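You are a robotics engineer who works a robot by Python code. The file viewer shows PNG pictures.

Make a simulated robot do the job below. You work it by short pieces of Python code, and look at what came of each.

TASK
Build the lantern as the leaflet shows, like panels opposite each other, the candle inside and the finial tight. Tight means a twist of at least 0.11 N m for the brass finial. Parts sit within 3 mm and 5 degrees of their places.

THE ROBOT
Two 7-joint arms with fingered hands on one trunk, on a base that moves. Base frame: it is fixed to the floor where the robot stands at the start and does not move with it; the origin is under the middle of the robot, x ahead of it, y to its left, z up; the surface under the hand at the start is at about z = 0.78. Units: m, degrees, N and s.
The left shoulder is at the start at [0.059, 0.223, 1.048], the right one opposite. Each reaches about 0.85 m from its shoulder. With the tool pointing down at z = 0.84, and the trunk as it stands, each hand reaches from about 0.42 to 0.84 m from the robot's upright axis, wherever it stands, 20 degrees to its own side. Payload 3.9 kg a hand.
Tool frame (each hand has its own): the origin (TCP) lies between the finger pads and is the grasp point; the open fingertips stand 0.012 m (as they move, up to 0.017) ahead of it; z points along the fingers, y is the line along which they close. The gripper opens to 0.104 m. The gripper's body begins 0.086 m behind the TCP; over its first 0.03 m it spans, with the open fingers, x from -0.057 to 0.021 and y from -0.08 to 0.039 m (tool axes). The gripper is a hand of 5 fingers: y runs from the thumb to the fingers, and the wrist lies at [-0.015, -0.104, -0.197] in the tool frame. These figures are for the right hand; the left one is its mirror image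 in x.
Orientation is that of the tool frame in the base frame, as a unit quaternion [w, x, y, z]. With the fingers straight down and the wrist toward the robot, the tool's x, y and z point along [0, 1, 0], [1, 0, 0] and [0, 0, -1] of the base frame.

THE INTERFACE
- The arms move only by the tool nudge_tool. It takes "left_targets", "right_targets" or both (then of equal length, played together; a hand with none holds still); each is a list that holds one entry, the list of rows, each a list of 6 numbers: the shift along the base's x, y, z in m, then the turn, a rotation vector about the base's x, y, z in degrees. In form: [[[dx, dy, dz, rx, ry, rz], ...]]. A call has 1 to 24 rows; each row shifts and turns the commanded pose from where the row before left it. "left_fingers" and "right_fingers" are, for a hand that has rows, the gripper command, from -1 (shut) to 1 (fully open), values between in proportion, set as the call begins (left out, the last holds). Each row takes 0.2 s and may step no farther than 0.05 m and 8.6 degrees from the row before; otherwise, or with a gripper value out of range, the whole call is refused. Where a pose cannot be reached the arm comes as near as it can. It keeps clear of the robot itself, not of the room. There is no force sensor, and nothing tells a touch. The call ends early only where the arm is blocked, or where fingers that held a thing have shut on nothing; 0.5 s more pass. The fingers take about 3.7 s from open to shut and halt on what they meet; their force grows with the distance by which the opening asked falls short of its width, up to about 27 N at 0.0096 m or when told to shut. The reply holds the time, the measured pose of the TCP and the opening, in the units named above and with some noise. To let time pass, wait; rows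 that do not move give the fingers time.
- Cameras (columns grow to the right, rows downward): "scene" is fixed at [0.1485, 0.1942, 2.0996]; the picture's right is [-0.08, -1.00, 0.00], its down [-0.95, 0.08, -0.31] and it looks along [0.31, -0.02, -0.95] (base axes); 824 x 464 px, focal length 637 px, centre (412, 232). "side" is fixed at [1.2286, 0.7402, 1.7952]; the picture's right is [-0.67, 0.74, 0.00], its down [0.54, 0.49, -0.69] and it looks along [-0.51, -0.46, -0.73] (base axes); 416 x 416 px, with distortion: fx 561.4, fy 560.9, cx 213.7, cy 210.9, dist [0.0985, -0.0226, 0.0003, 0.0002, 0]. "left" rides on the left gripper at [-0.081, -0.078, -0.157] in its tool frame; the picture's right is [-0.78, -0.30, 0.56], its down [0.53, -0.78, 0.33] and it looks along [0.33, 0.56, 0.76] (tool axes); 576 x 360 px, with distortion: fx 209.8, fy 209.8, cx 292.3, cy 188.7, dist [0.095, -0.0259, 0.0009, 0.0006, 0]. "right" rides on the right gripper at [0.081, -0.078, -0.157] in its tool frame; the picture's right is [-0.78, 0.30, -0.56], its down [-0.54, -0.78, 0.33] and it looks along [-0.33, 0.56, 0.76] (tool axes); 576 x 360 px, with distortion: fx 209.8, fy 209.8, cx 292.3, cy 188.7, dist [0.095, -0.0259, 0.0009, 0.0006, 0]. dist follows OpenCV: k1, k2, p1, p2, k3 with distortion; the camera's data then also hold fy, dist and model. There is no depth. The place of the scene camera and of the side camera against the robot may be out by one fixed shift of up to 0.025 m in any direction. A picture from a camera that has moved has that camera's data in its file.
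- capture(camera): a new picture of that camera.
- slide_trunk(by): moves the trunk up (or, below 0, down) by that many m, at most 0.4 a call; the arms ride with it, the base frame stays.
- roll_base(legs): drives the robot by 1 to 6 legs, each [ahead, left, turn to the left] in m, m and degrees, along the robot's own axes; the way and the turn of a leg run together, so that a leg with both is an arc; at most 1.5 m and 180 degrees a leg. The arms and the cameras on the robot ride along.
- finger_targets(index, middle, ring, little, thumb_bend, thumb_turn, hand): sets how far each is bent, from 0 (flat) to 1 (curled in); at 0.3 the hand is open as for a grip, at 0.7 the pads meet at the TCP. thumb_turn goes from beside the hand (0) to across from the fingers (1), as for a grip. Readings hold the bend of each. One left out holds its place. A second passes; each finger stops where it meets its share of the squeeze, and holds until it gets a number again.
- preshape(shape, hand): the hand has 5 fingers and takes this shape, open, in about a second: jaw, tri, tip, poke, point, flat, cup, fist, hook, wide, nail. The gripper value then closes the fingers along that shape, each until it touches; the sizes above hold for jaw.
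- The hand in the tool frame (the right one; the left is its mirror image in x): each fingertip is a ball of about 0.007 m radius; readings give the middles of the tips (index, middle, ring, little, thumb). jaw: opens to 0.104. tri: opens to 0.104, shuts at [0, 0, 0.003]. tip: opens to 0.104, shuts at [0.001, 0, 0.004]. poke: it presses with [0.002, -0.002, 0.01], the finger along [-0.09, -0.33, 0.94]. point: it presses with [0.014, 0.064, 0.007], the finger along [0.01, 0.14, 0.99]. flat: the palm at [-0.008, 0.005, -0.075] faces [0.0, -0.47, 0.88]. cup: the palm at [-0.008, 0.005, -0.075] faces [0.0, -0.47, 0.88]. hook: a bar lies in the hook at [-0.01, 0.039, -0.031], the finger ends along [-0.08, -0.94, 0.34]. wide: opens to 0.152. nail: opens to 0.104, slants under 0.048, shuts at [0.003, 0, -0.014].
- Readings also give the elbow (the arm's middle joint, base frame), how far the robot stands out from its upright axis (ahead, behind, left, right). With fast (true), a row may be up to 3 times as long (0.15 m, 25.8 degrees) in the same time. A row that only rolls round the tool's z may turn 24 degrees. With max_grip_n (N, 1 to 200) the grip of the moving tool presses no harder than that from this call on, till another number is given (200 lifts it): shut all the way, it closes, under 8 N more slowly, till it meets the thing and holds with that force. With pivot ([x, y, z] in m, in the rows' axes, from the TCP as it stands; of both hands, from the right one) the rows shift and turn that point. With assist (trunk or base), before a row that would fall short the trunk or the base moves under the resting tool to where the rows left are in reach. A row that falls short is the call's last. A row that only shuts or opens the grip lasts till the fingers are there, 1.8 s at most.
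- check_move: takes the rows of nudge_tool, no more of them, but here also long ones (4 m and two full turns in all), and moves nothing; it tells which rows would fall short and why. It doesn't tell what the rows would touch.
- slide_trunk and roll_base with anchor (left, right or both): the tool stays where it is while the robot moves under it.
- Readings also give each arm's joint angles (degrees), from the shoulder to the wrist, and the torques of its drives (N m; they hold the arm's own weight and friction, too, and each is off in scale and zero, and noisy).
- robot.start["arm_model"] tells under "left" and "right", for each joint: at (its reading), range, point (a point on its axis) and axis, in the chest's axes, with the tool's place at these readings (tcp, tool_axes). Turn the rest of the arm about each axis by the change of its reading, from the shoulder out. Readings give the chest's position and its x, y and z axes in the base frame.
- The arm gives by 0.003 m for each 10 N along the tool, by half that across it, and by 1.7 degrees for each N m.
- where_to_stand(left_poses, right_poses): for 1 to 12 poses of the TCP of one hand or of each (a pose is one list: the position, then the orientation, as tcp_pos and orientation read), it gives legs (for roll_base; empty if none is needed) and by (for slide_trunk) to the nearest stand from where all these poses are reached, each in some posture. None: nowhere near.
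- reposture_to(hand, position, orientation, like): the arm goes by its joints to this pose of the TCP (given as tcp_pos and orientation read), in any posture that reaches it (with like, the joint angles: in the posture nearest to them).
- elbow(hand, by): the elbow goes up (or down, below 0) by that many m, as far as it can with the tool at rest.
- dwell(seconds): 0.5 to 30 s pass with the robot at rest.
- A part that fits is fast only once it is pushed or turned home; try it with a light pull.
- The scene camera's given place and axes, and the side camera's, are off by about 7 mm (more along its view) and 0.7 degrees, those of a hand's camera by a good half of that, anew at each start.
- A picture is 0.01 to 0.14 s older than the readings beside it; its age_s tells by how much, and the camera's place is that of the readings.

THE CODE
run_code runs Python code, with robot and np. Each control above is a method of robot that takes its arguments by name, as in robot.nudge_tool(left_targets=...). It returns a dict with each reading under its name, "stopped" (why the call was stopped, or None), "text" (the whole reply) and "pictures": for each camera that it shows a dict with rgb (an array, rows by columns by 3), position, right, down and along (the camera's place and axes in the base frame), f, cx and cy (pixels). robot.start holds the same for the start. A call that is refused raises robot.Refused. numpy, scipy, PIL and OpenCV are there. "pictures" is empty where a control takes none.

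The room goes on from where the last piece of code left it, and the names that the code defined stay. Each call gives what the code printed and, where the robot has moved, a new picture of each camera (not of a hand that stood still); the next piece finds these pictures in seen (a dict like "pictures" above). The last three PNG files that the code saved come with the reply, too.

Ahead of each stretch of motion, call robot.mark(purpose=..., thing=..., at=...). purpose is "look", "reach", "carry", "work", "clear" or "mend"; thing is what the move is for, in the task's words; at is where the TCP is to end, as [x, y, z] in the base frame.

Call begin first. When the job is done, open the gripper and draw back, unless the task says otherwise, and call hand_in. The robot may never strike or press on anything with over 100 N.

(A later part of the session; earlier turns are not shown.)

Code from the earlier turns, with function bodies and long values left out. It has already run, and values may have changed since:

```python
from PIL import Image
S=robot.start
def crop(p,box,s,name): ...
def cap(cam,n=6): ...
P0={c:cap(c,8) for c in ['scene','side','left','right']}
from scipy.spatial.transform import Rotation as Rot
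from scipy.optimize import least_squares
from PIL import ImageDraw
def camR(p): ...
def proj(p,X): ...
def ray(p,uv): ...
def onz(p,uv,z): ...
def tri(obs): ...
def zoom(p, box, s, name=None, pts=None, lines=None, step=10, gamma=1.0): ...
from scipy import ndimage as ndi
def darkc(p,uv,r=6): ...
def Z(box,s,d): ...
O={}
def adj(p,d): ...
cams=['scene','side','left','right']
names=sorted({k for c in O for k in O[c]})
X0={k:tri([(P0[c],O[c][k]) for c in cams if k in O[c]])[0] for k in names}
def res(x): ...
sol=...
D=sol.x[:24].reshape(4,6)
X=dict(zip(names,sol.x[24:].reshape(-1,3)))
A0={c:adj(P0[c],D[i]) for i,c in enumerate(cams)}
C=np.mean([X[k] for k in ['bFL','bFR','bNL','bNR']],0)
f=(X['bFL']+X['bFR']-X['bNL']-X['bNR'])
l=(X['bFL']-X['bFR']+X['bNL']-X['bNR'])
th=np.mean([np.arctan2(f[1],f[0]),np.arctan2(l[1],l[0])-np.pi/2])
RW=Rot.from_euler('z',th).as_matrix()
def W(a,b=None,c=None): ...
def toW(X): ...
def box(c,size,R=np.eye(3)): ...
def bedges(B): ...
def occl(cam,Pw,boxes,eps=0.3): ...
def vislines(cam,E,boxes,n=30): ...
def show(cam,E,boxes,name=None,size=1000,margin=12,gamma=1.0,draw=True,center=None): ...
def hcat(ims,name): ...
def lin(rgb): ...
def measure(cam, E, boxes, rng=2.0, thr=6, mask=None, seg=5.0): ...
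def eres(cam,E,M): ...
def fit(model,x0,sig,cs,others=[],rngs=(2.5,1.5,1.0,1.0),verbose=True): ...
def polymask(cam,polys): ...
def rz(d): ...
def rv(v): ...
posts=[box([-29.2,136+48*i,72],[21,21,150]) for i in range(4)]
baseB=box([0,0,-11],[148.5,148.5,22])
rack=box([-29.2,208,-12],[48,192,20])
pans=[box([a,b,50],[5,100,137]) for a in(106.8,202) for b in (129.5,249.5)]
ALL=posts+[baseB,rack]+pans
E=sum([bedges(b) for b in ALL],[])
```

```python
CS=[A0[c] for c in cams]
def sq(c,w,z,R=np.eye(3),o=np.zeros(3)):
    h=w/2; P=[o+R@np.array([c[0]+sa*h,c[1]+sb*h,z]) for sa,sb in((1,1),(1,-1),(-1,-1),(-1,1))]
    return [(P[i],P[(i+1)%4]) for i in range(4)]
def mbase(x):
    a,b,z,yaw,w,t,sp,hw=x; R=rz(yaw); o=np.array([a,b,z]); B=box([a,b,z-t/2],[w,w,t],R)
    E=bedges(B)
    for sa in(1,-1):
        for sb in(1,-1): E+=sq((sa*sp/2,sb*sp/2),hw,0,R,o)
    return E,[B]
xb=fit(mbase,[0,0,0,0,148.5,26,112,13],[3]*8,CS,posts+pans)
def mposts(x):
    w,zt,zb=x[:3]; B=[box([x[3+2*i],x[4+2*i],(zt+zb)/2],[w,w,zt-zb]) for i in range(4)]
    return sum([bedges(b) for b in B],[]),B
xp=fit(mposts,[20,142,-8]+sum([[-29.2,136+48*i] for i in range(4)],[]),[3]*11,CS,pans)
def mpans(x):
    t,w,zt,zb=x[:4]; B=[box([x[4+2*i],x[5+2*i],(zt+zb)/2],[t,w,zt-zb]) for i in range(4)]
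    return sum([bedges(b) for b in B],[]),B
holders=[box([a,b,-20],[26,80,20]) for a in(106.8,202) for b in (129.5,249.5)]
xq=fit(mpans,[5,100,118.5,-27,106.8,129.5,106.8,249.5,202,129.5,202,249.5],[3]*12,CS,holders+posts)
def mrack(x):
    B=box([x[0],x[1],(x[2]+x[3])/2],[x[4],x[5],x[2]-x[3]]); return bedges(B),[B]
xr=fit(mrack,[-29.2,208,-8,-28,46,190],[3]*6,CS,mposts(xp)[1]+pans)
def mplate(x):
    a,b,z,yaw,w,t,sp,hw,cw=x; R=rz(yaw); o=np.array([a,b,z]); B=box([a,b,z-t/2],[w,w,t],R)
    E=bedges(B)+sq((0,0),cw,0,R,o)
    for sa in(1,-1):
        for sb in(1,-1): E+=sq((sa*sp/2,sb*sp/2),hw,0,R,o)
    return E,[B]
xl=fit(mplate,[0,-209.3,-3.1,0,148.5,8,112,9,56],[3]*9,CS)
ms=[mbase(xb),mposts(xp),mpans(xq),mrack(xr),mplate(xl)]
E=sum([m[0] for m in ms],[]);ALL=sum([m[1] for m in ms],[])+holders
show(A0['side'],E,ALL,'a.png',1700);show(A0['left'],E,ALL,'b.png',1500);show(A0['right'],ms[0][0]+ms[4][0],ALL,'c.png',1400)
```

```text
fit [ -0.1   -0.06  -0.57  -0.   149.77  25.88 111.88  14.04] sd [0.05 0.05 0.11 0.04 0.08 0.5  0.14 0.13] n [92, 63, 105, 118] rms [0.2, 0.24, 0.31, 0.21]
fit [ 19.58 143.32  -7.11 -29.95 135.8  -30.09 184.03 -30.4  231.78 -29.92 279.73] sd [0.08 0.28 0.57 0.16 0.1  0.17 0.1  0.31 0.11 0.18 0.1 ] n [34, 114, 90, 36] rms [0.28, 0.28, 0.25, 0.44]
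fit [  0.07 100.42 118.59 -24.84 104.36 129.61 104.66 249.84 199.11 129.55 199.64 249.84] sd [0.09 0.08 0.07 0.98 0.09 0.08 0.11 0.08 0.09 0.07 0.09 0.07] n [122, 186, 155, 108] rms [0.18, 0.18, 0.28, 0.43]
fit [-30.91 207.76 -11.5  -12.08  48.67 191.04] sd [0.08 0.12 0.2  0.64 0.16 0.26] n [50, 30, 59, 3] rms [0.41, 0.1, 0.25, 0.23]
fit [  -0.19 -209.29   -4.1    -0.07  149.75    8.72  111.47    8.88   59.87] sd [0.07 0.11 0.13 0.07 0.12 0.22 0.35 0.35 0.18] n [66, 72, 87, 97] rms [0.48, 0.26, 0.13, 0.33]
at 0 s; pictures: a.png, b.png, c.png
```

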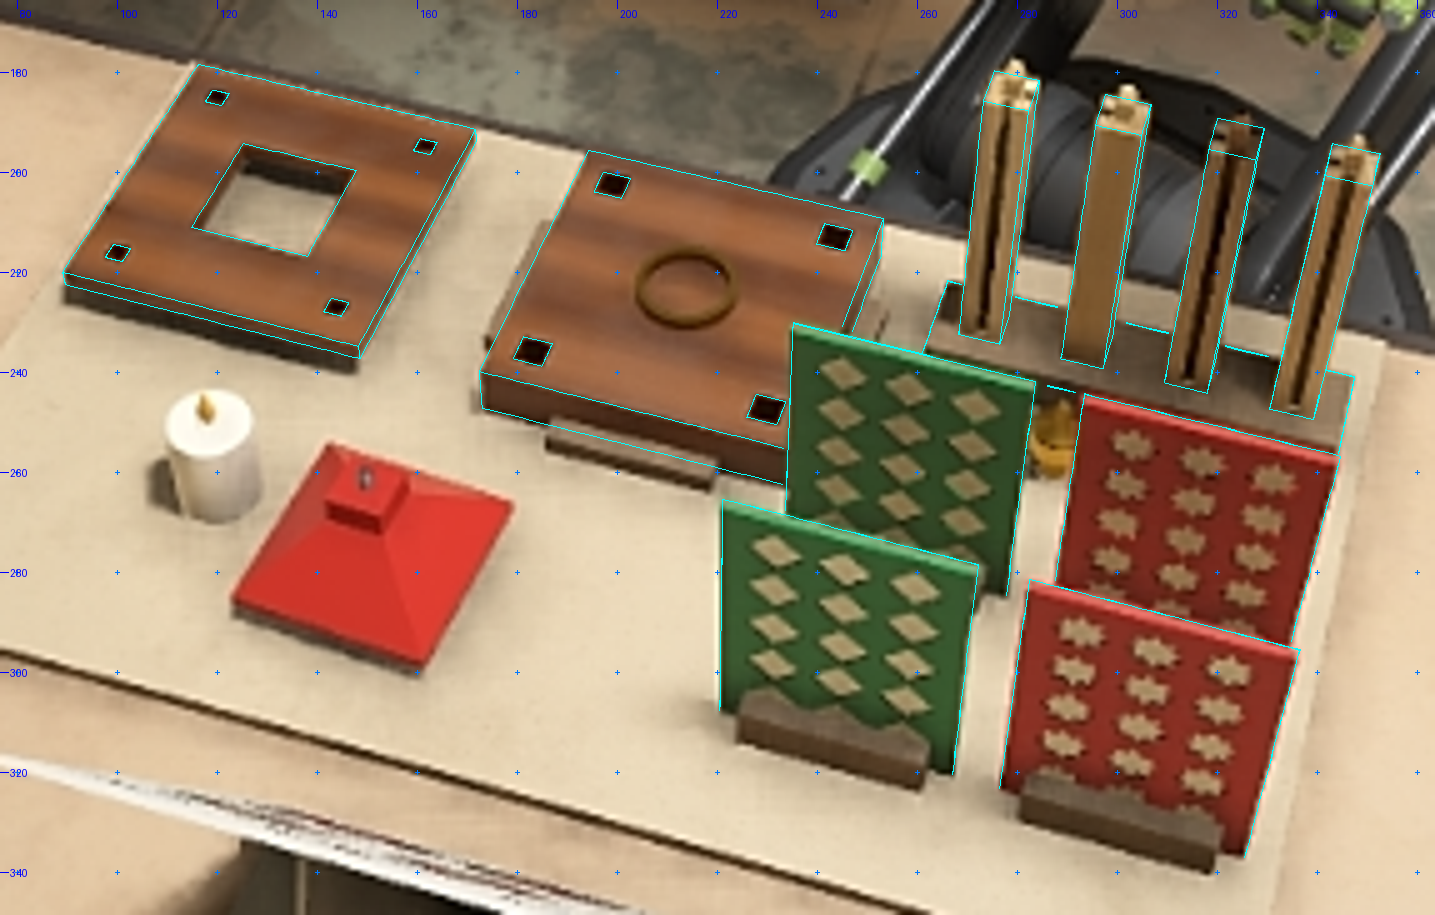

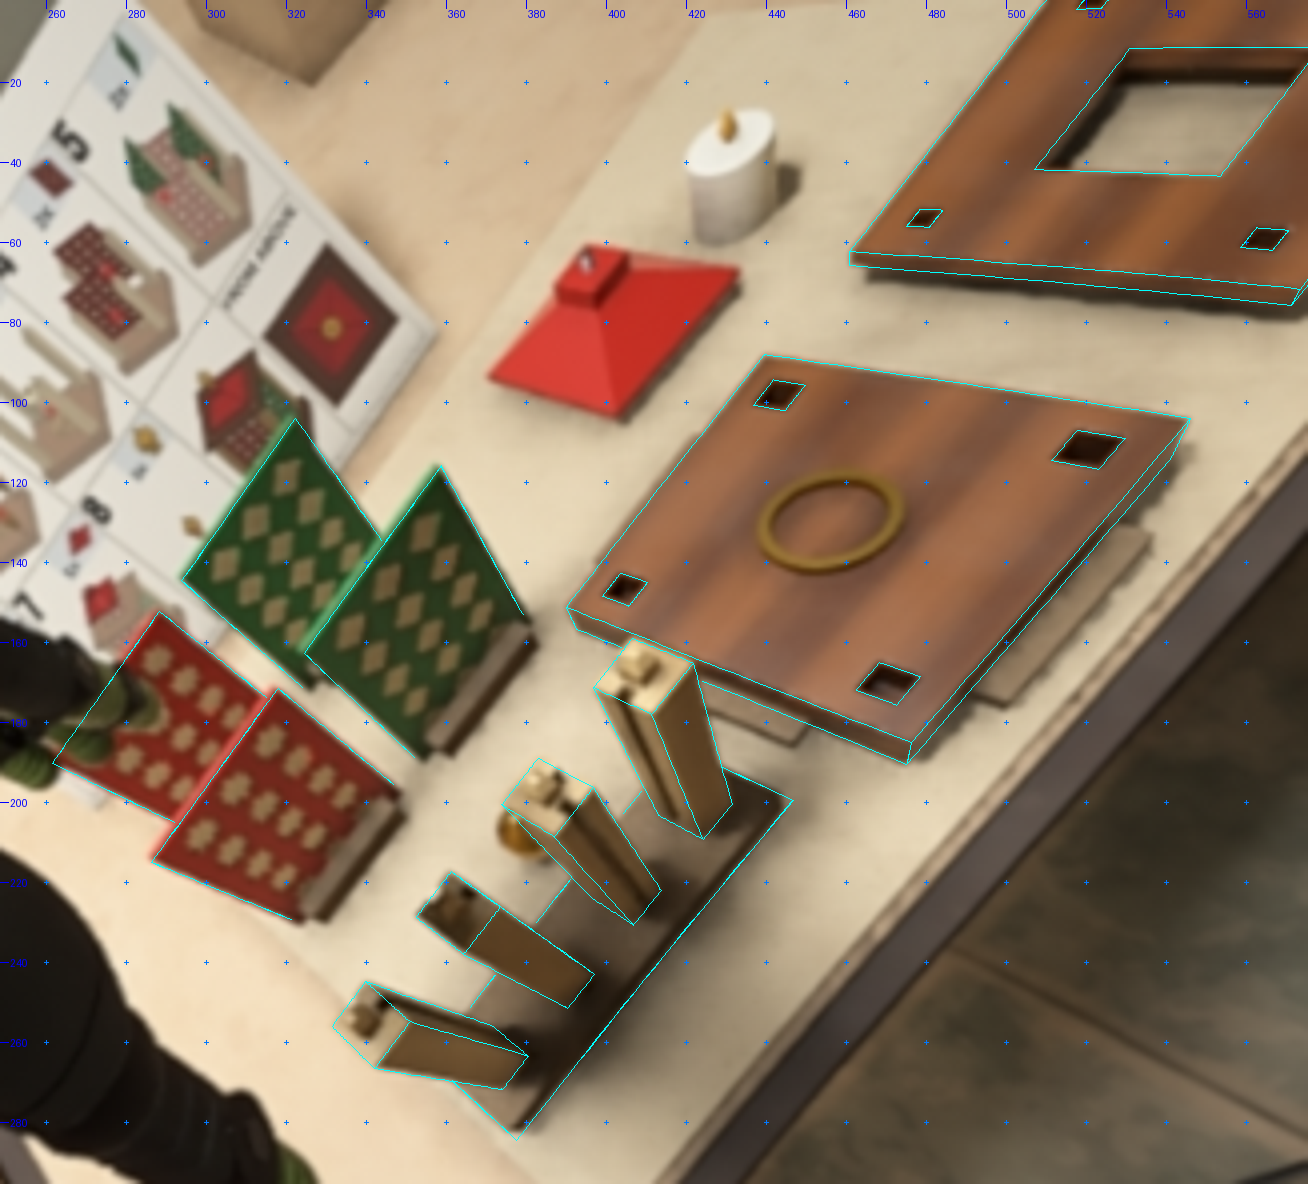

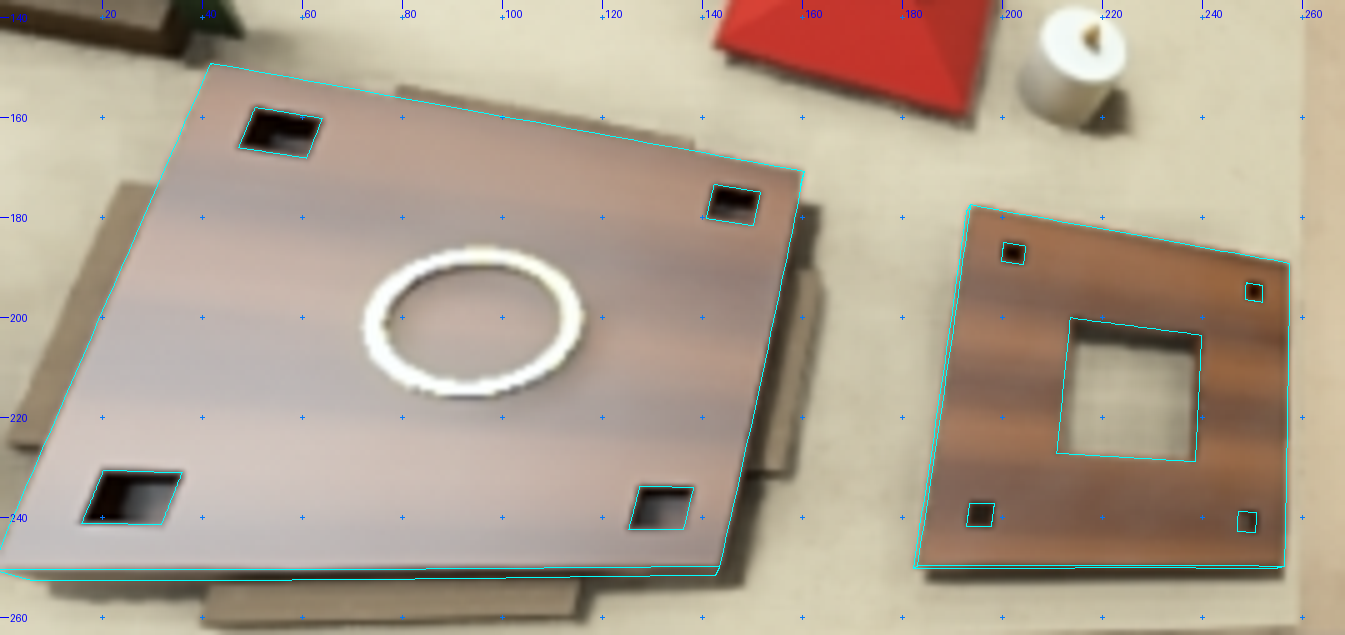

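```python
RD=np.array([[0,1,0],[1,0,0],[0,0,-1.]]).T
def TR(psi,tilt=0,roll=0):
    # tool rotation in base frame; psi about W z; tilt about tool x; roll about tool y
    return RW@rz(psi)@RD@rv([tilt,0,0])@rv([0,roll,0])
def q2R(q): return Rot.from_quat([q[1],q[2],q[3],q[0]]).as_matrix()
def R2q(R): q=Rot.from_matrix(R).as_quat(); return [q[3],q[0],q[1],q[2]]
def rvec(R): return np.degrees(Rot.from_matrix(R).as_rotvec())
cmd={h:(np.array(S[h+'_tcp_pos']),q2R(S[h+'_orientation'])) for h in('left','right')}
last=S
def chk(h,poses):
    p,R=cmd[h]; rows=[]
    for q,Q in poses:
        rows.append([*map(float,q-p),*map(float,rvec(Q@R.T))]); p,R=q,Q
    return robot.check_move(**{h+'_targets':[rows]})
r=chk('left',[(W(-30,280,200),TR(0)),(W(-30,280,115),TR(0)),(W(-56,56,150),TR(0))]); print(r)
AM=S['arm_model']
def FK(h,q):
    m=AM[h]; T=np.eye(4); pts=[]
    for i in range(7):
        ax=np.array(m['axis'][i]); ax/=np.linalg.norm(ax); pt=np.array(m['point'][i])
        pts.append(T[:3,:3]@pt+T[:3,3])
        R=Rot.from_rotvec(ax*np.radians(q[i]-m['at'][i])).as_matrix(); Ti=np.eye(4); Ti[:3,:3]=R; Ti[:3,3]=pt-R@pt; T=T@Ti
    return T[:3,:3]@m['tcp']+T[:3,3],T[:3,:3]@np.array(m['tool_axes']).T,np.array(pts)
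def FKb(h,q,st=None):
    st=st or last; cp=np.array(st['chest position']); cR=np.array(st['chest axes']).T
    p,R,pts=FK(h,q); return cp+cR@p,cR@R,cp+pts@cR.T
def IK(h,p,R,q0,st=None):
    lo,hi=np.array(AM[h]['range']).T; q0=np.clip(q0,lo+1,hi-1); mid=(lo+hi)/2
    def f(q):
        a,A,_=FKb(h,q,st); return np.concatenate([(a-p)*1000,rvec(A@R.T)*3,(q-q0)*0.01,((q-mid)/(hi-mid))**6*0.3])
    s=least_squares(f,q0,bounds=(lo,hi),max_nfev=40); return s.x,np.linalg.norm(s.fun[:6])
print(FKb('left',S['left_joint angles'])[0])
for nm,pw in [('P4',(-30,280,115)),('P1',(-30,136,115)),('FR',(56,-56,125)),('NR',(-56,-56,125)),('Rhi',(0,-56,300)),('Lhi',(0,56,300))]:
    out=[]
    for psi in(-135,-90,-45,0,45,90):
        r=chk('left',[(W(pw),TR(psi))]); out.append((psi,r['text'][:60]))
    print(nm,out)
```

```text
{'stopped': None, 'text': 'every row is in reach\nleft fingertips at the last pose, as now bent (base frame): [[0.562, 0.182, 0.968], [0.556, 0.197, 0.967], [0.55, 0.213, 0.971], [0.541, 0.226, 0.99], [0.453, 0.139, 0.969]]', 'every row is in reach': '', 'left fingertips at the last pose, as now bent (base frame)': [[0.562, 0.182, 0.968], [0.556, 0.197, 0.967], [0.55, 0.213, 0.971], [0.541, 0.226, 0.99], [0.453, 0.139, 0.969]], 'pictures': {}}
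[0.4448 0.3649 1.0939]
P4 [(-135, 'every row is in reach\nleft fingertips at the last pose, as n'), (-90, 'every row is in reach\nleft fingertips at the last pose, as n'), (-45, 'every row is in reach\nleft fingertips at the last pose, as n'), (0, 'every row is in reach\nleft fingertips at the last pose, as n'), (45, 'every row is in reach\nleft fingertips at the last pose, as n'), (90, 'every row is in reach\nleft fingertips at the last pose, as n')]
P1 [(-135, 'every row is in reach\nleft fingertips at the last pose, as n'), (-90, 'every row is in reach\nleft fingertips at the last pose, as n'), (-45, 'every row is in reach\nleft fingertips at the last pose, as n'), (0, 'every row is in reach\nleft fingertips at the last pose, as n'), (45, 'every row is in reach\nleft fingertips at the last pose, as n'), (90, 'every row is in reach\nleft fingertips at the last pose, as n')]
FR [(-135, 'left hand would fall short: row 1 (row 1: the arm is stretch'), (-90, 'every row is in reach\nleft fingertips at the last pose, as n'), (-45, 'every row is in reach\nleft fingertips at the last pose, as n'), (0, 'every row is in reach\nleft fingertips at the last pose, as n'), (45, 'every row is in reach\nleft fingertips at the last pose, as n'), (90, 'left hand would fall short: row 1 (row 1: joint 6 at its end')]
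NR [(-135, 'every row is in reach\nleft fingertips at the last pose, as n'), (-90, 'every row is in reach\nleft fingertips at the last pose, as n'), (-45, 'every row is in reach\nleft fingertips at the last pose, as n'), (0, 'every row is in reach\nleft fingertips at the last pose, as n'), (45, 'left hand would fall short: row 1 (row 1: the arm would meet'), (90, 'left hand would fall short: row 1 (row 1: the arm would meet')]
Rhi [(-135, 'left hand would fall short: row 1 (row 1: joint 6 at its end'), (-90, 'every row is in reach\nleft fingertips at the last pose, as n'), (-45, 'every row is in reach\nleft fingertips at the last pose, as n'), (0, 'every row is in reach\nleft fingertips at the last pose, as n'), (45, 'every row is in reach\nleft fingertips at the last pose, as n'), (90, 'left hand would fall short: row 1 (row 1: joint 3, 6 at its ')]
Lhi [(-135, 'every row is in reach\nleft fingertips at the last pose, as n'), (-90, 'every row is in reach\nleft fingertips at the last pose, as n'), (-45, 'every row is in reach\nleft fingertips at the last pose, as n'), (0, 'every row is in reach\nleft fingertips at the last pose, as n'), (45, 'every row is in reach\nleft fingertips at the last pose, as n'), (90, 'left hand would fall short: row 1 (row 1: joint 3, 6 at its ')]
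at 0 s; pictures: scene, side
```

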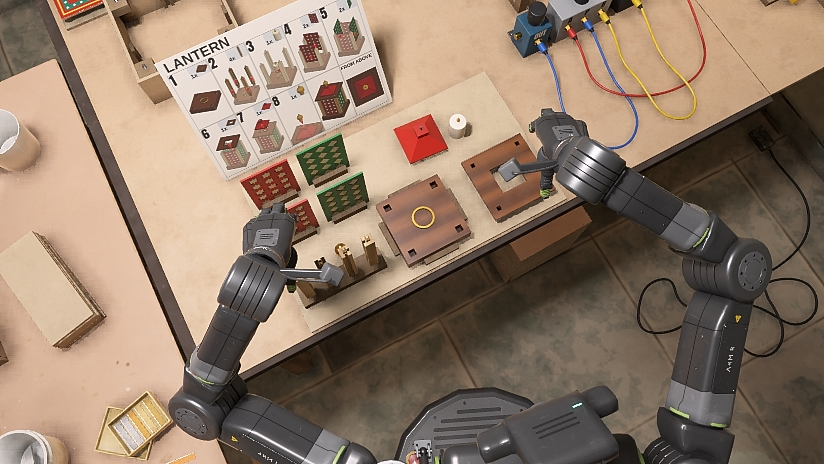

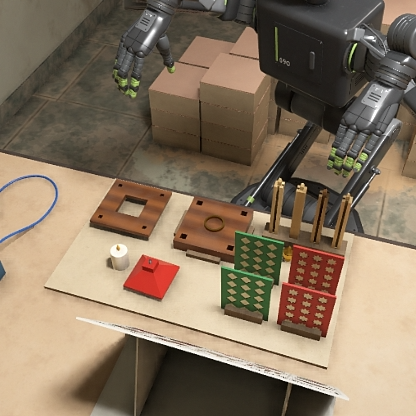

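```python
def short(r):
    t=r['text'].split('\n')[0]
    return 'ok' if t.startswith('every') else t[t.find('(')+7:][:24]
for h,psis in(('right',(-45,-20,0,20,45,70,90,135)),('left',(-180,-135,-90,-45,-20,0,45,90))):
  for nm,pw in [('candle',(154,-170,12)),('ring',(0,0,40)),('roof',(172,-87,20)),('roofset',(0,0,205)),('plateN',(-52,-209,-8)),('plateNset',(-52,0,175)),('plateR',(0,-262,-8)),('plateRset',(0,-52,175)),('fin',(22,183,-5)),('GF',(200,130,100))]:
    print(h,nm,[(psi,short(chk(h,[(W(pw),TR(psi))]))) for psi in psis])
```

```text
right candle [(-45, ' the arm is stretched; s'), (-20, ' the arm is stretched; s'), (0, ' joint 7 at its end (1 i'), (20, ' joint 7 at its end (1 i'), (45, ' joint 7 at its end (1 i'), (70, ' joint 7 at its end (1 i'), (90, ' joint 7 at its end (1 i'), (135, ' joint 7 at its end (1 i')]
right ring [(-45, 'ok'), (-20, 'ok'), (0, 'ok'), (20, 'ok'), (45, ' joint 7 at its end (1 i'), (70, ' joint 7 at its end (1 i'), (90, ' joint 7 at its end (1 i'), (135, ' joint 7 at its end (1 i')]
right roof [(-45, ' joint 2 at its end (1 i'), (-20, ' joint 2 at its end (1 i'), (0, ' the arm is stretched; s'), (20, ' joint 7 at its end (1 i'), (45, ' joint 7 at its end (1 i'), (70, ' joint 7 at its end (1 i'), (90, ' joint 7 at its end (1 i'), (135, ' joint 7 at its end (1 i')]
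right roofset [(-45, 'ok'), (-20, 'ok'), (0, 'ok'), (20, 'ok'), (45, ' joint 7 at its end (1 i'), (70, ' joint 7 at its end (1 i'), (90, ' joint 7 at its end (1 i'), (135, ' joint 7 at its end (1 i')]
right plateN [(-45, 'ok'), (-20, 'ok'), (0, 'ok'), (20, 'ok'), (45, ' joint 7 at its end (1 i'), (70, ' joint 7 at its end (1 i'), (90, ' joint 7 at its end (1 i'), (135, ' joint 7 at its end (1 i')]
right plateNset [(-45, 'ok'), (-20, 'ok'), (0, 'ok'), (20, 'ok'), (45, ' joint 7 at its end (1 i'), (70, ' joint 7 at its end (1 i'), (90, ' joint 7 at its end (1 i'), (135, ' joint 7 at its end (1 i')]
right plateR [(-45, 'ok'), (-20, 'ok'), (0, 'ok'), (20, ' joint 7 at its end (1 i'), (45, ' joint 7 at its end (1 i'), (70, ' joint 7 at its end (1 i'), (90, ' joint 7 at its end (1 i'), (135, ' joint 7 at its end (1 i')]
right plateRset [(-45, 'ok'), (-20, 'ok'), (0, 'ok'), (20, 'ok'), (45, ' joint 7 at its end (1 i'), (70, ' joint 7 at its end (1 i'), (90, ' joint 7 at its end (1 i'), (135, ' joint 7 at its end (1 i')]
right fin [(-45, ' joint 2 at its end (1 i'), (-20, ' joint 2 at its end (1 i'), (0, ' joint 2 at its end (1 i'), (20, ' joint 2 at its end (1 i'), (45, ' joint 7 at its end (1 i'), (70, ' joint 7 at its end (1 i'), (90, ' joint 7 at its end (1 i'), (135, ' joint 7 at its end (1 i')]
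right GF [(-45, ' the arm would meet the '), (-20, ' the arm would meet the '), (0, ' the arm would meet the '), (20, ' the arm would meet the '), (45, ' joint 7 at its end (1 i'), (70, ' joint 7 at its end (1 i'), (90, ' joint 7 at its end (1 i'), (135, ' joint 7 at its end (1 i')]
left candle [(-180, ' the arm is stretched; s'), (-135, ' the arm is stretched; s'), (-90, ' the arm is stretched; s'), (-45, ' the arm is stretched; s'), (-20, ' the arm is stretched; s'), (0, ' the arm is stretched; s'), (45, ' the arm is stretched; s'), (90, ' the arm is stretched; s')]
left ring [(-180, 'ok'), (-135, 'ok'), (-90, 'ok'), (-45, 'ok'), (-20, 'ok'), (0, 'ok'), (45, 'ok'), (90, 'ok')]
left roof [(-180, ' the arm is stretched; s'), (-135, ' the arm is stretched; s'), (-90, ' the arm is stretched; s'), (-45, 'ok'), (-20, 'ok'), (0, 'ok'), (45, ' the arm is stretched; s'), (90, ' the arm is stretched; s')]
left roofset [(-180, ' joint 5, 6 at its end ('), (-135, 'ok'), (-90, 'ok'), (-45, 'ok'), (-20, 'ok'), (0, 'ok'), (45, 'ok'), (90, ' joint 3, 6 at its end (')]
left plateN [(-180, ' the arm is stretched; s'), (-135, ' the arm is stretched; s'), (-90, 'ok'), (-45, 'ok'), (-20, 'ok'), (0, 'ok'), (45, ' the arm would meet the '), (90, ' the arm would meet the ')]
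left plateNset [(-180, 'ok'), (-135, 'ok'), (-90, 'ok'), (-45, 'ok'), (-20, 'ok'), (0, 'ok'), (45, 'ok'), (90, 'ok')]
left plateR [(-180, ' the arm is stretched; s'), (-135, ' the arm is stretched; s'), (-90, ' the arm is stretched; s'), (-45, 'ok'), (-20, 'ok'), (0, ' joint 2 at its end (1 i'), (45, ' the arm would meet the '), (90, ' the arm would meet the ')]
left plateRset [(-180, ' joint 5, 6 at its end ('), (-135, 'ok'), (-90, 'ok'), (-45, 'ok'), (-20, 'ok'), (0, 'ok'), (45, ' the arm would meet the '), (90, ' the arm would meet the ')]
left fin [(-180, 'ok'), (-135, 'ok'), (-90, 'ok'), (-45, 'ok'), (-20, 'ok'), (0, 'ok'), (45, 'ok'), (90, 'ok')]
left GF [(-180, ' joint 6 at its end (1 i'), (-135, ' the arm is stretched; s'), (-90, ' the arm is stretched; s'), (-45, 'ok'), (-20, 'ok'), (0, 'ok'), (45, 'ok'), (90, ' the arm is stretched; s')]
at 0 s; pictures: scene, side
```

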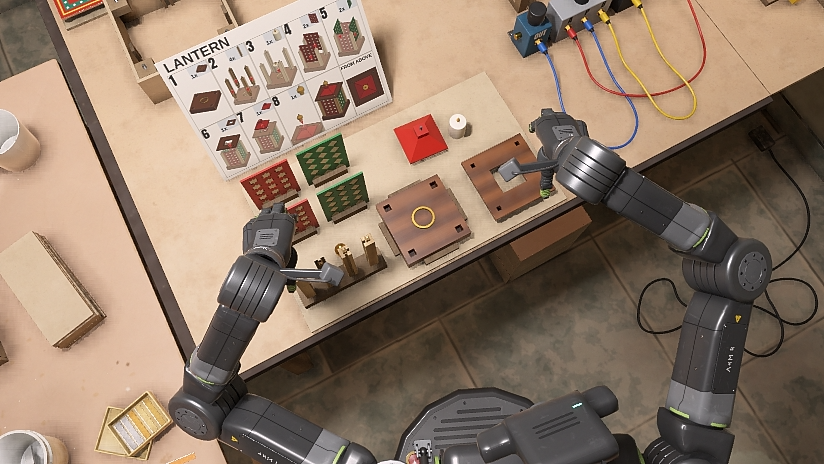

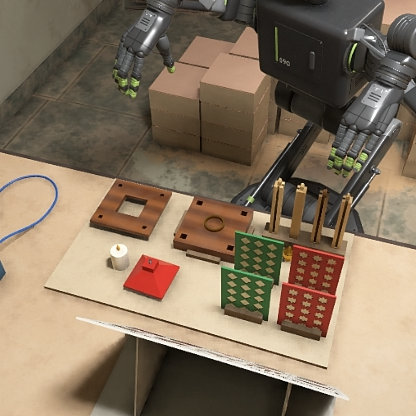

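```python
for psi,t in((-20,0),(0,0),(0,-10),(0,10),(-10,0)):
    print(psi,t,chk('right',[(W(154,-170,12),TR(psi,t))])['text'].split('\n')[0])
def pq(pw,R): return [*map(float,W(pw)),*map(float,R2q(R))]
print(robot.where_to_stand(right_poses=[pq((154,-170,12),TR(0)),pq((172,-87,20),TR(-4)),pq((0,0,40),TR(0)),pq((-52,-209,-8),TR(0))],left_poses=[pq((200,250,100),TR(0)),pq((56,-56,125),TR(-90)),pq((0,-56,300),TR(-90))])['text'])
def toolgrid(h,st=None):
    st=st or last; p=np.array(st[h+'_tcp_pos']);R=q2R(st[h+'_orientation']); return p,R
ims=[]
for h,c,bx,s in(('right','side',(100,0,200,110),7),('left','side',(315,60,416,190),7)):
    p,R=toolgrid(h); tips=p+np.array(last[h+'_fingertips'])@R.T
    ims.append(zoom(A0[c],bx,s,pts=proj(A0[c],np.vstack([tips,p])),step=20))
hcat(ims,'a.png')
ims=[]
for h,c,bx,s in(('right','scene',(490,95,620,215),6),('left','scene',(220,190,350,320),6)):
    p,R=toolgrid(h); tips=p+np.array(last[h+'_fingertips'])@R.T
    ims.append(zoom(A0[c],bx,s,pts=proj(A0[c],np.vstack([tips,p,A0[h]['position']])),step=20))
hcat(ims,'b.png')
ims=[]
for h,bx in(('right',(230,130,400,330)),('left',(170,130,350,330))):
    p,R=toolgrid(h); tips=p+np.array(last[h+'_fingertips'])@R.T
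    ims.append(zoom(A0[h],bx,5,pts=proj(A0[h],np.vstack([tips,p])),step=20,gamma=0.7))
hcat(ims,'c.png')
```

```text
-20 0 right hand would fall short: row 1 (row 1: the arm is stretched; short by 0.068 m and 1.0 degrees; the last pose is in reach with the trunk moved by -0.15 m; with assist the robot looks for a place from which the rows are in reach)
0 0 right hand would fall short: row 1 (row 1: joint 7 at its end (1 is at the shoulder); short by 0.07 m and 4.0 degrees; the last pose is in reach with the trunk moved by -0.15 m; with assist the robot looks for a place from which the rows are in reach)
0 -10 right hand would fall short: row 1 (row 1: joint 7 at its end (1 is at the shoulder); short by 0.024 m and 2.0 degrees; the last pose is in reach with the trunk moved by -0.05 m; with assist the robot looks for a place from which the rows are in reach)
0 10 right hand would fall short: row 1 (row 1: joint 7 at its end (1 is at the shoulder); short by 0.109 m and 8.0 degrees; no clear posture reaches the last pose from here; it does with the base 0.1 m ahead and 0.0 to the left and the trunk moved by -0.15; with assist the robot looks for a place from which the rows are in reach)
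-10 0 right hand would fall short: row 1 (row 1: the arm is stretched; short by 0.065 m and 3.0 degrees; the last pose is in reach with the trunk moved by -0.15 m; with assist the robot looks for a place from which the rows are in reach)
legs: [[0.15, 0.15, 0.0]]
by: 0.0
at 0 s; pictures: scene, side, a.png, b.png, c.png
```

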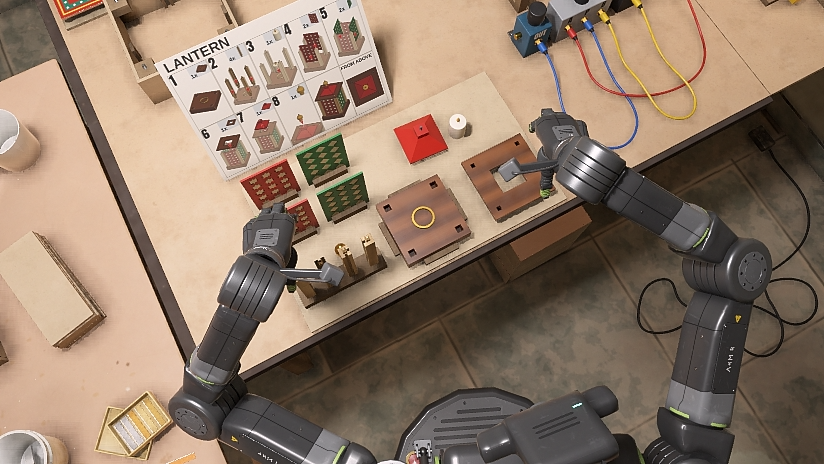

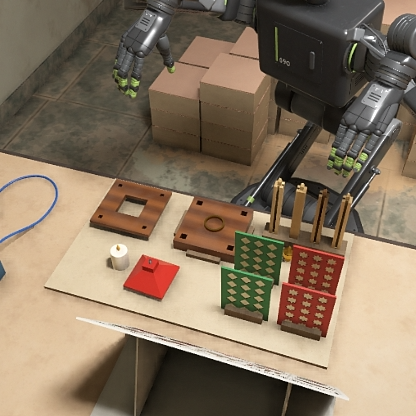

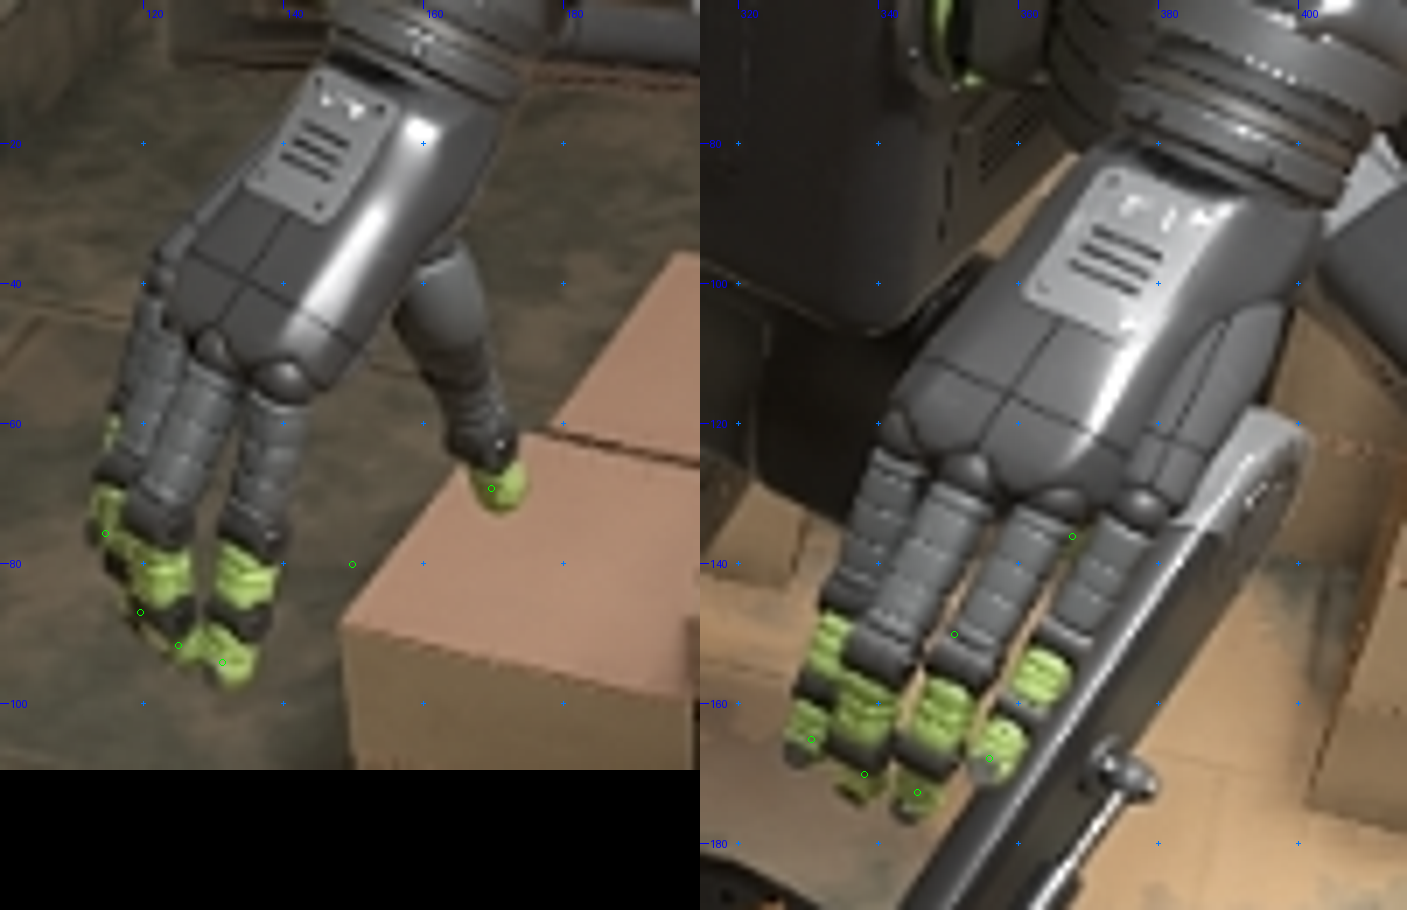

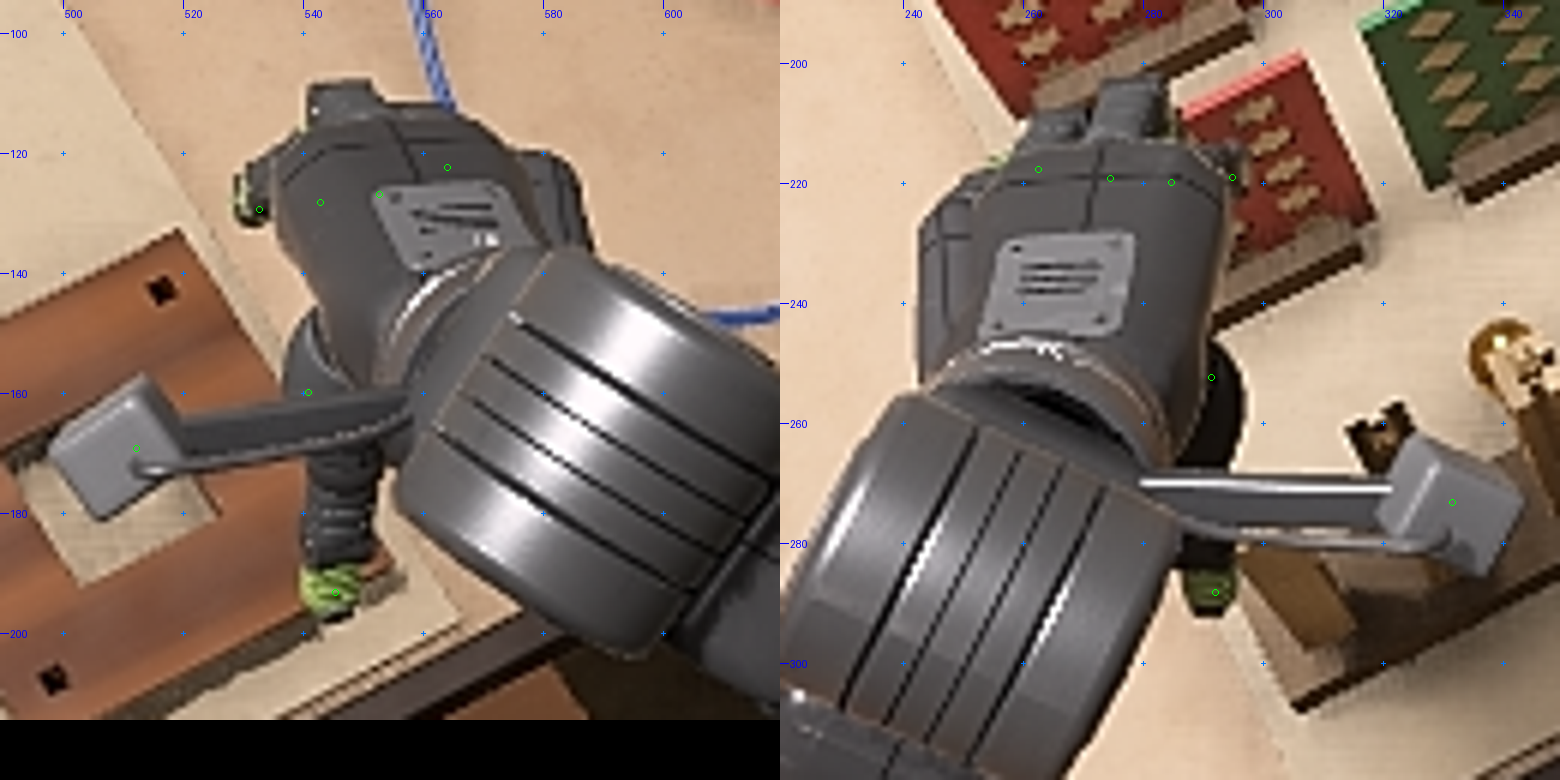

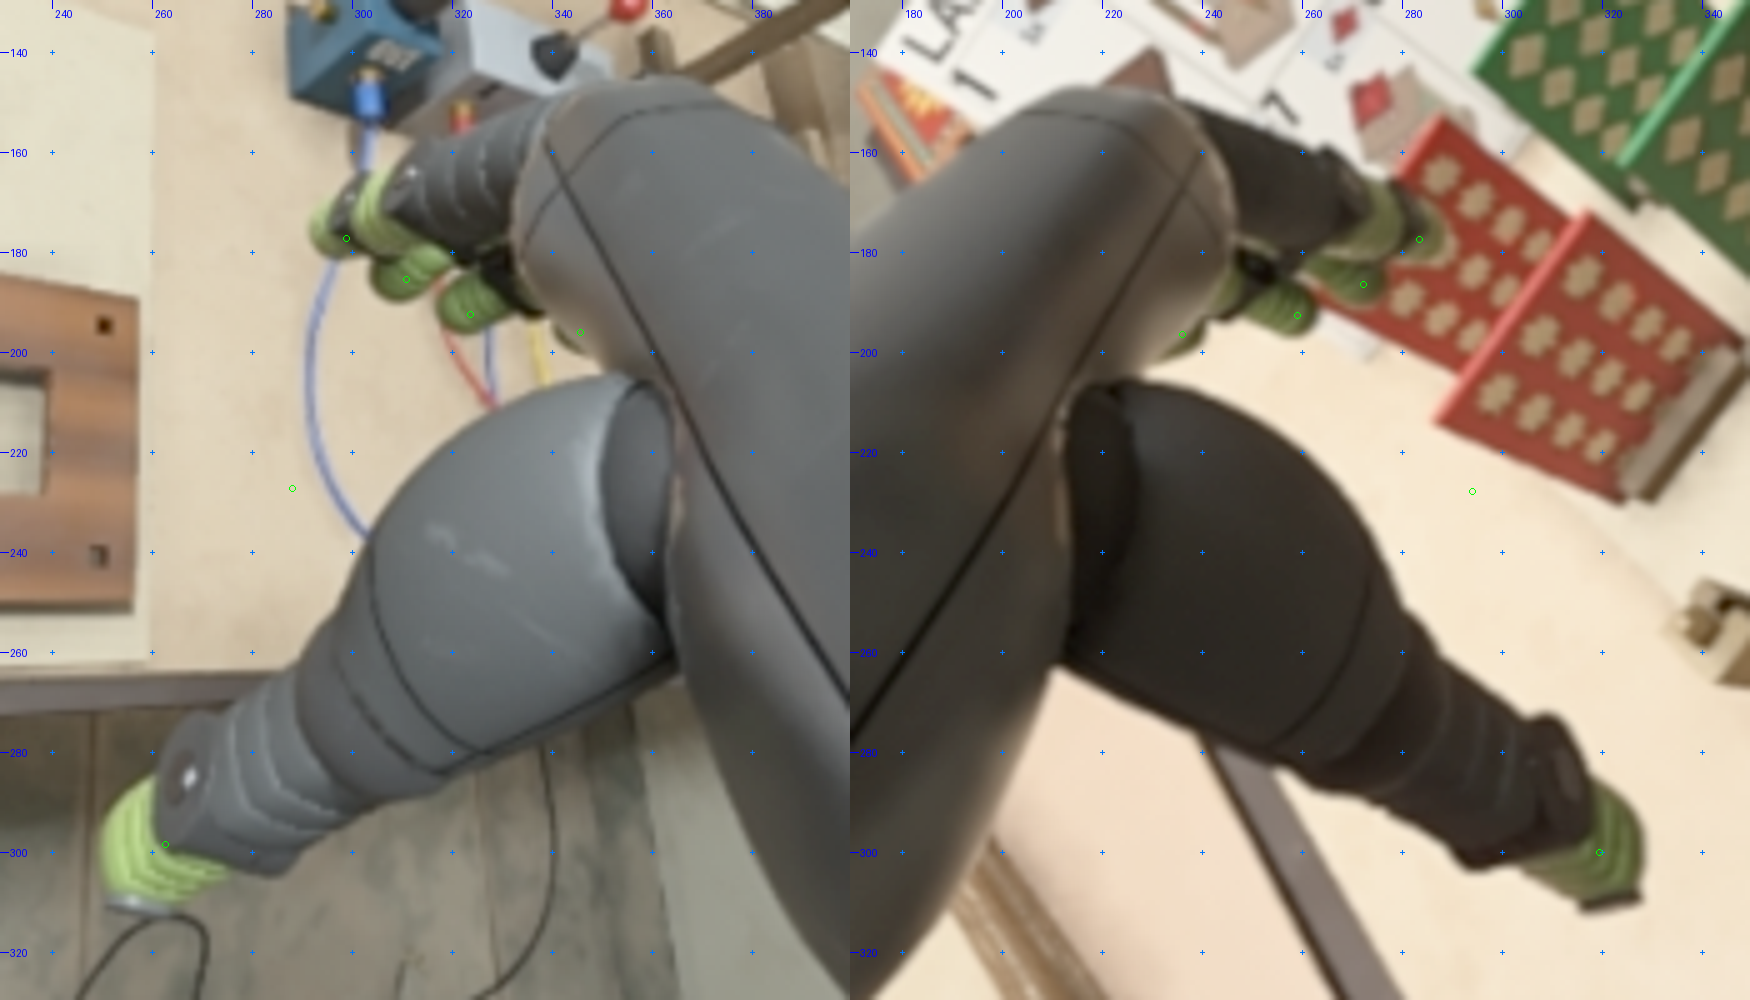

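```python
def usable(cam,B):
    c,h,R=B; o=(toW(cam['position'])-c)@R; ok=[]
    for ax in range(3):
        oo=[i for i in range(3) if i!=ax]
        for s1 in(-1,1):
            for s2 in(-1,1):
                m=np.zeros(3);m[oo[0]]=s1*h[oo[0]];m[oo[1]]=s2*h[oo[1]]
                v=[s1*o[oo[0]]>h[oo[0]],s2*o[oo[1]]>h[oo[1]]]
                m2=m.copy();m2[ax]+=1; a=m.copy();a[oo[1]]*=-1; b=m.copy();b[oo[0]]*=-1
                uv=proj(cam,W(c+np.array([m,m2,a,b])@R.T)); d=uv[1]-uv[0]; d/=np.linalg.norm(d)+1e-9; n=np.array([-d[1],d[0]])
                w=[abs((uv[2]-uv[0])@n),abs((uv[3]-uv[0])@n)]
                top=[oo[0]==2 and s1>0,oo[1]==2 and s2>0]
                if v[0] and v[1]:
                    k=int(np.argmin(w)); ok.append(w[k]>=2.5 or top[k])
                elif v[0] or v[1]:
                    k=0 if v[0] else 1; ok.append(w[k]>=2.8 or not top[k])
                else: ok.append(False)
    return ok
def EB(B,extra=[]): return sum([bedges(b) for b in B],[])+list(extra),list(B)
def meas2(cam,E,B,others,rng):
    ok=sum([usable(cam,b) for b in B],[]); ok+= [True]*(len(E)-len(ok))
    idx=[i for i in range(len(E)) if ok[i]]
    M=measure(cam,[E[i] for i in idx],B+others,rng,mask=cam.get('mask'))
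    return [(idx[m[0]],)+m[1:] for m in M]
def fit(model,x0,sig,cs,others=[],rngs=(2.5,1.5,1.0,1.0),verbose=True):
    x0=np.array(x0,float); x=x0.copy(); sig=np.array(sig,float)
    for rng in rngs:
        E,B=model(x); Ms=[meas2(c,E,B,others,rng) for c in cs]
        def f(x):
            E=np.array(model(x)[0]); return np.concatenate([eres(c,E,M)/0.25 for c,M in zip(cs,Ms)]+[(x-x0)/sig])
        s=least_squares(f,x,loss='cauchy',f_scale=1.5); x=s.x
    sd=np.sqrt(np.diag(np.linalg.pinv(s.jac.T@s.jac)))
    if verbose: print('fit',np.round(x,2),'sd',np.round(sd,2),'n',[len(M) for M in Ms],'rms',[round(float(np.sqrt(np.mean(eres(c,model(x)[0],M)**2))),2) if M else None for c,M in zip(cs,Ms)])
    return x
def fitcam(cam,EBs,others=[],sp=5,sr=1,rngs=(3,2,1.2,1.0),verbose=True):
    E,B=EBs; x=np.zeros(6); sc=np.array([1e-3]*3+[np.pi/180]*3); Ea=np.array(E)
    if 'F' not in cam: cam['F']=[ndi.spline_filter(cam['rgb'][...,k].astype(float),3) for k in range(3)]
    for rng in rngs:
        M=meas2(adj(cam,x*sc),E,B,others,rng)
        s=least_squares(lambda x:np.concatenate([eres(adj(cam,x*sc),Ea,M)/0.25,x[:3]/sp,x[3:]/sr]),x,loss='cauchy',f_scale=1.5); x=s.x
    q=adj(cam,x*sc); q['M']=M; q['E']=Ea
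    if verbose: print('cam',np.round(x,2),'sd',np.round(np.sqrt(np.diag(np.linalg.pinv(s.jac.T@s.jac))),2),len(M),'med',round(float(np.median(np.abs(eres(q,Ea,M)))),3))
    return q
C=C+np.array([0,0,-0.0006])
baseB=box([0,0,-13],[150,150,26]); holesE=sum([sq((sa*56,sb*56),14,0) for sa in(1,-1) for sb in(1,-1)],[])
parts={f'P{i+1}':box([-30,136+48*i,69],[20,20,150]) for i in range(4)}
parts.update(GN=box([105,130,47],[4,100,146]),RN=box([105,250,47],[4,100,146]),GF=box([200,130,47],[4,100,146]),RF=box([200,250,47],[4,100,146]),plate=box([0,-209.3,-8],[150,150,8]))
rack=box([-30,208,-16],[48,190,20]); holders=[box([a,b,-16],[28,80,20]) for a in(105,200) for b in (130,250)]
cleats=[box([s*82,0,-21],[14,80,10]) for s in(1,-1)]+[box([0,s*82,-21],[80,14,10]) for s in(1,-1)]
FIX=holders+cleats+[rack]
A1={c:fitcam(A0[c],EB([baseB]+list(parts.values()),holesE),FIX,rngs=(1.5,1,1)) for c in cams}
CS=list(A1.values())
def mpans(x):
    t,w,zt,zb=x[:4]; return EB([box([x[4+2*i],x[5+2*i],(zt+zb)/2],[t,w,zt-zb]) for i in range(4)])
xq=fit(mpans,[4,100,120,-26,105,130,105,250,200,130,200,250],[1]*12,CS,FIX+[parts[f'P{i}'] for i in(1,2,3,4)],rngs=(1.2,1,1))
xp=fit(mposts,[20,144,-6]+sum([[-30,136+48*i] for i in range(4)],[]),[3]*11,CS,mpans(xq)[1]+FIX,rngs=(1.2,1,1))
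xl=fit(mplate,[0,-209.3,-4,0,150,8,112,9,60],[3]*9,CS,rngs=(1.2,1,1))
xb=fit(mbase,[0,0,0,0,150,26,112,14],[3]*8,CS,FIX+list(parts.values()),rngs=(1.2,1,1))
```

```text
cam [-4.27 -1.   -4.92  0.   -0.23  0.13] sd [2.15 1.72 0.88 0.07 0.1  0.03] 178 med 0.097
cam [-8.14 -4.1   9.35  0.32 -0.47  0.08] sd [1.1  0.8  0.91 0.04 0.06 0.03] 268 med 0.127
cam [ 0.09  0.86 -0.34 -0.13  0.05  0.08] sd [0.3  0.25 0.24 0.03 0.05 0.02] 302 med 0.135
cam [-3.56  0.74 -1.15  0.02 -0.37 -0.31] sd [0.92 0.74 0.37 0.08 0.11 0.03] 206 med 0.19
fit [  4.07  99.84 120.1  -26.   105.21 130.02 105.28 250.05 200.03 130.02 199.78 250.16] sd [0.31 0.12 0.22 1.   0.11 0.11 0.16 0.11 0.11 0.09 0.12 0.1 ] n [61, 94, 78, 57] rms [0.14, 0.16, 0.27, 0.34]
fit [ 19.49 144.36  -6.99 -30.12 136.05 -30.36 184.09 -30.9  231.84 -30.48 279.79] sd [0.09 0.22 0.42 0.16 0.1  0.17 0.11 0.29 0.13 0.18 0.11] n [25, 82, 81, 26] rms [0.25, 0.22, 0.21, 0.43]
fit [  -0.05 -209.65   -3.95   -0.08  149.95    9.    111.65    9.01   59.93] sd [0.07 0.11 0.14 0.07 0.14 0.22 0.35 0.35 0.17] n [45, 53, 87, 71] rms [0.13, 0.17, 0.12, 0.17]
fit [ -0.02   0.05   0.09  -0.02 149.56  28.97 111.79  13.97] sd [0.06 0.05 0.11 0.04 0.09 0.45 0.14 0.14] n [64, 53, 88, 75] rms [0.16, 0.11, 0.2, 0.22]
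at 0 s; pictures: none, as the robot has not moved
```

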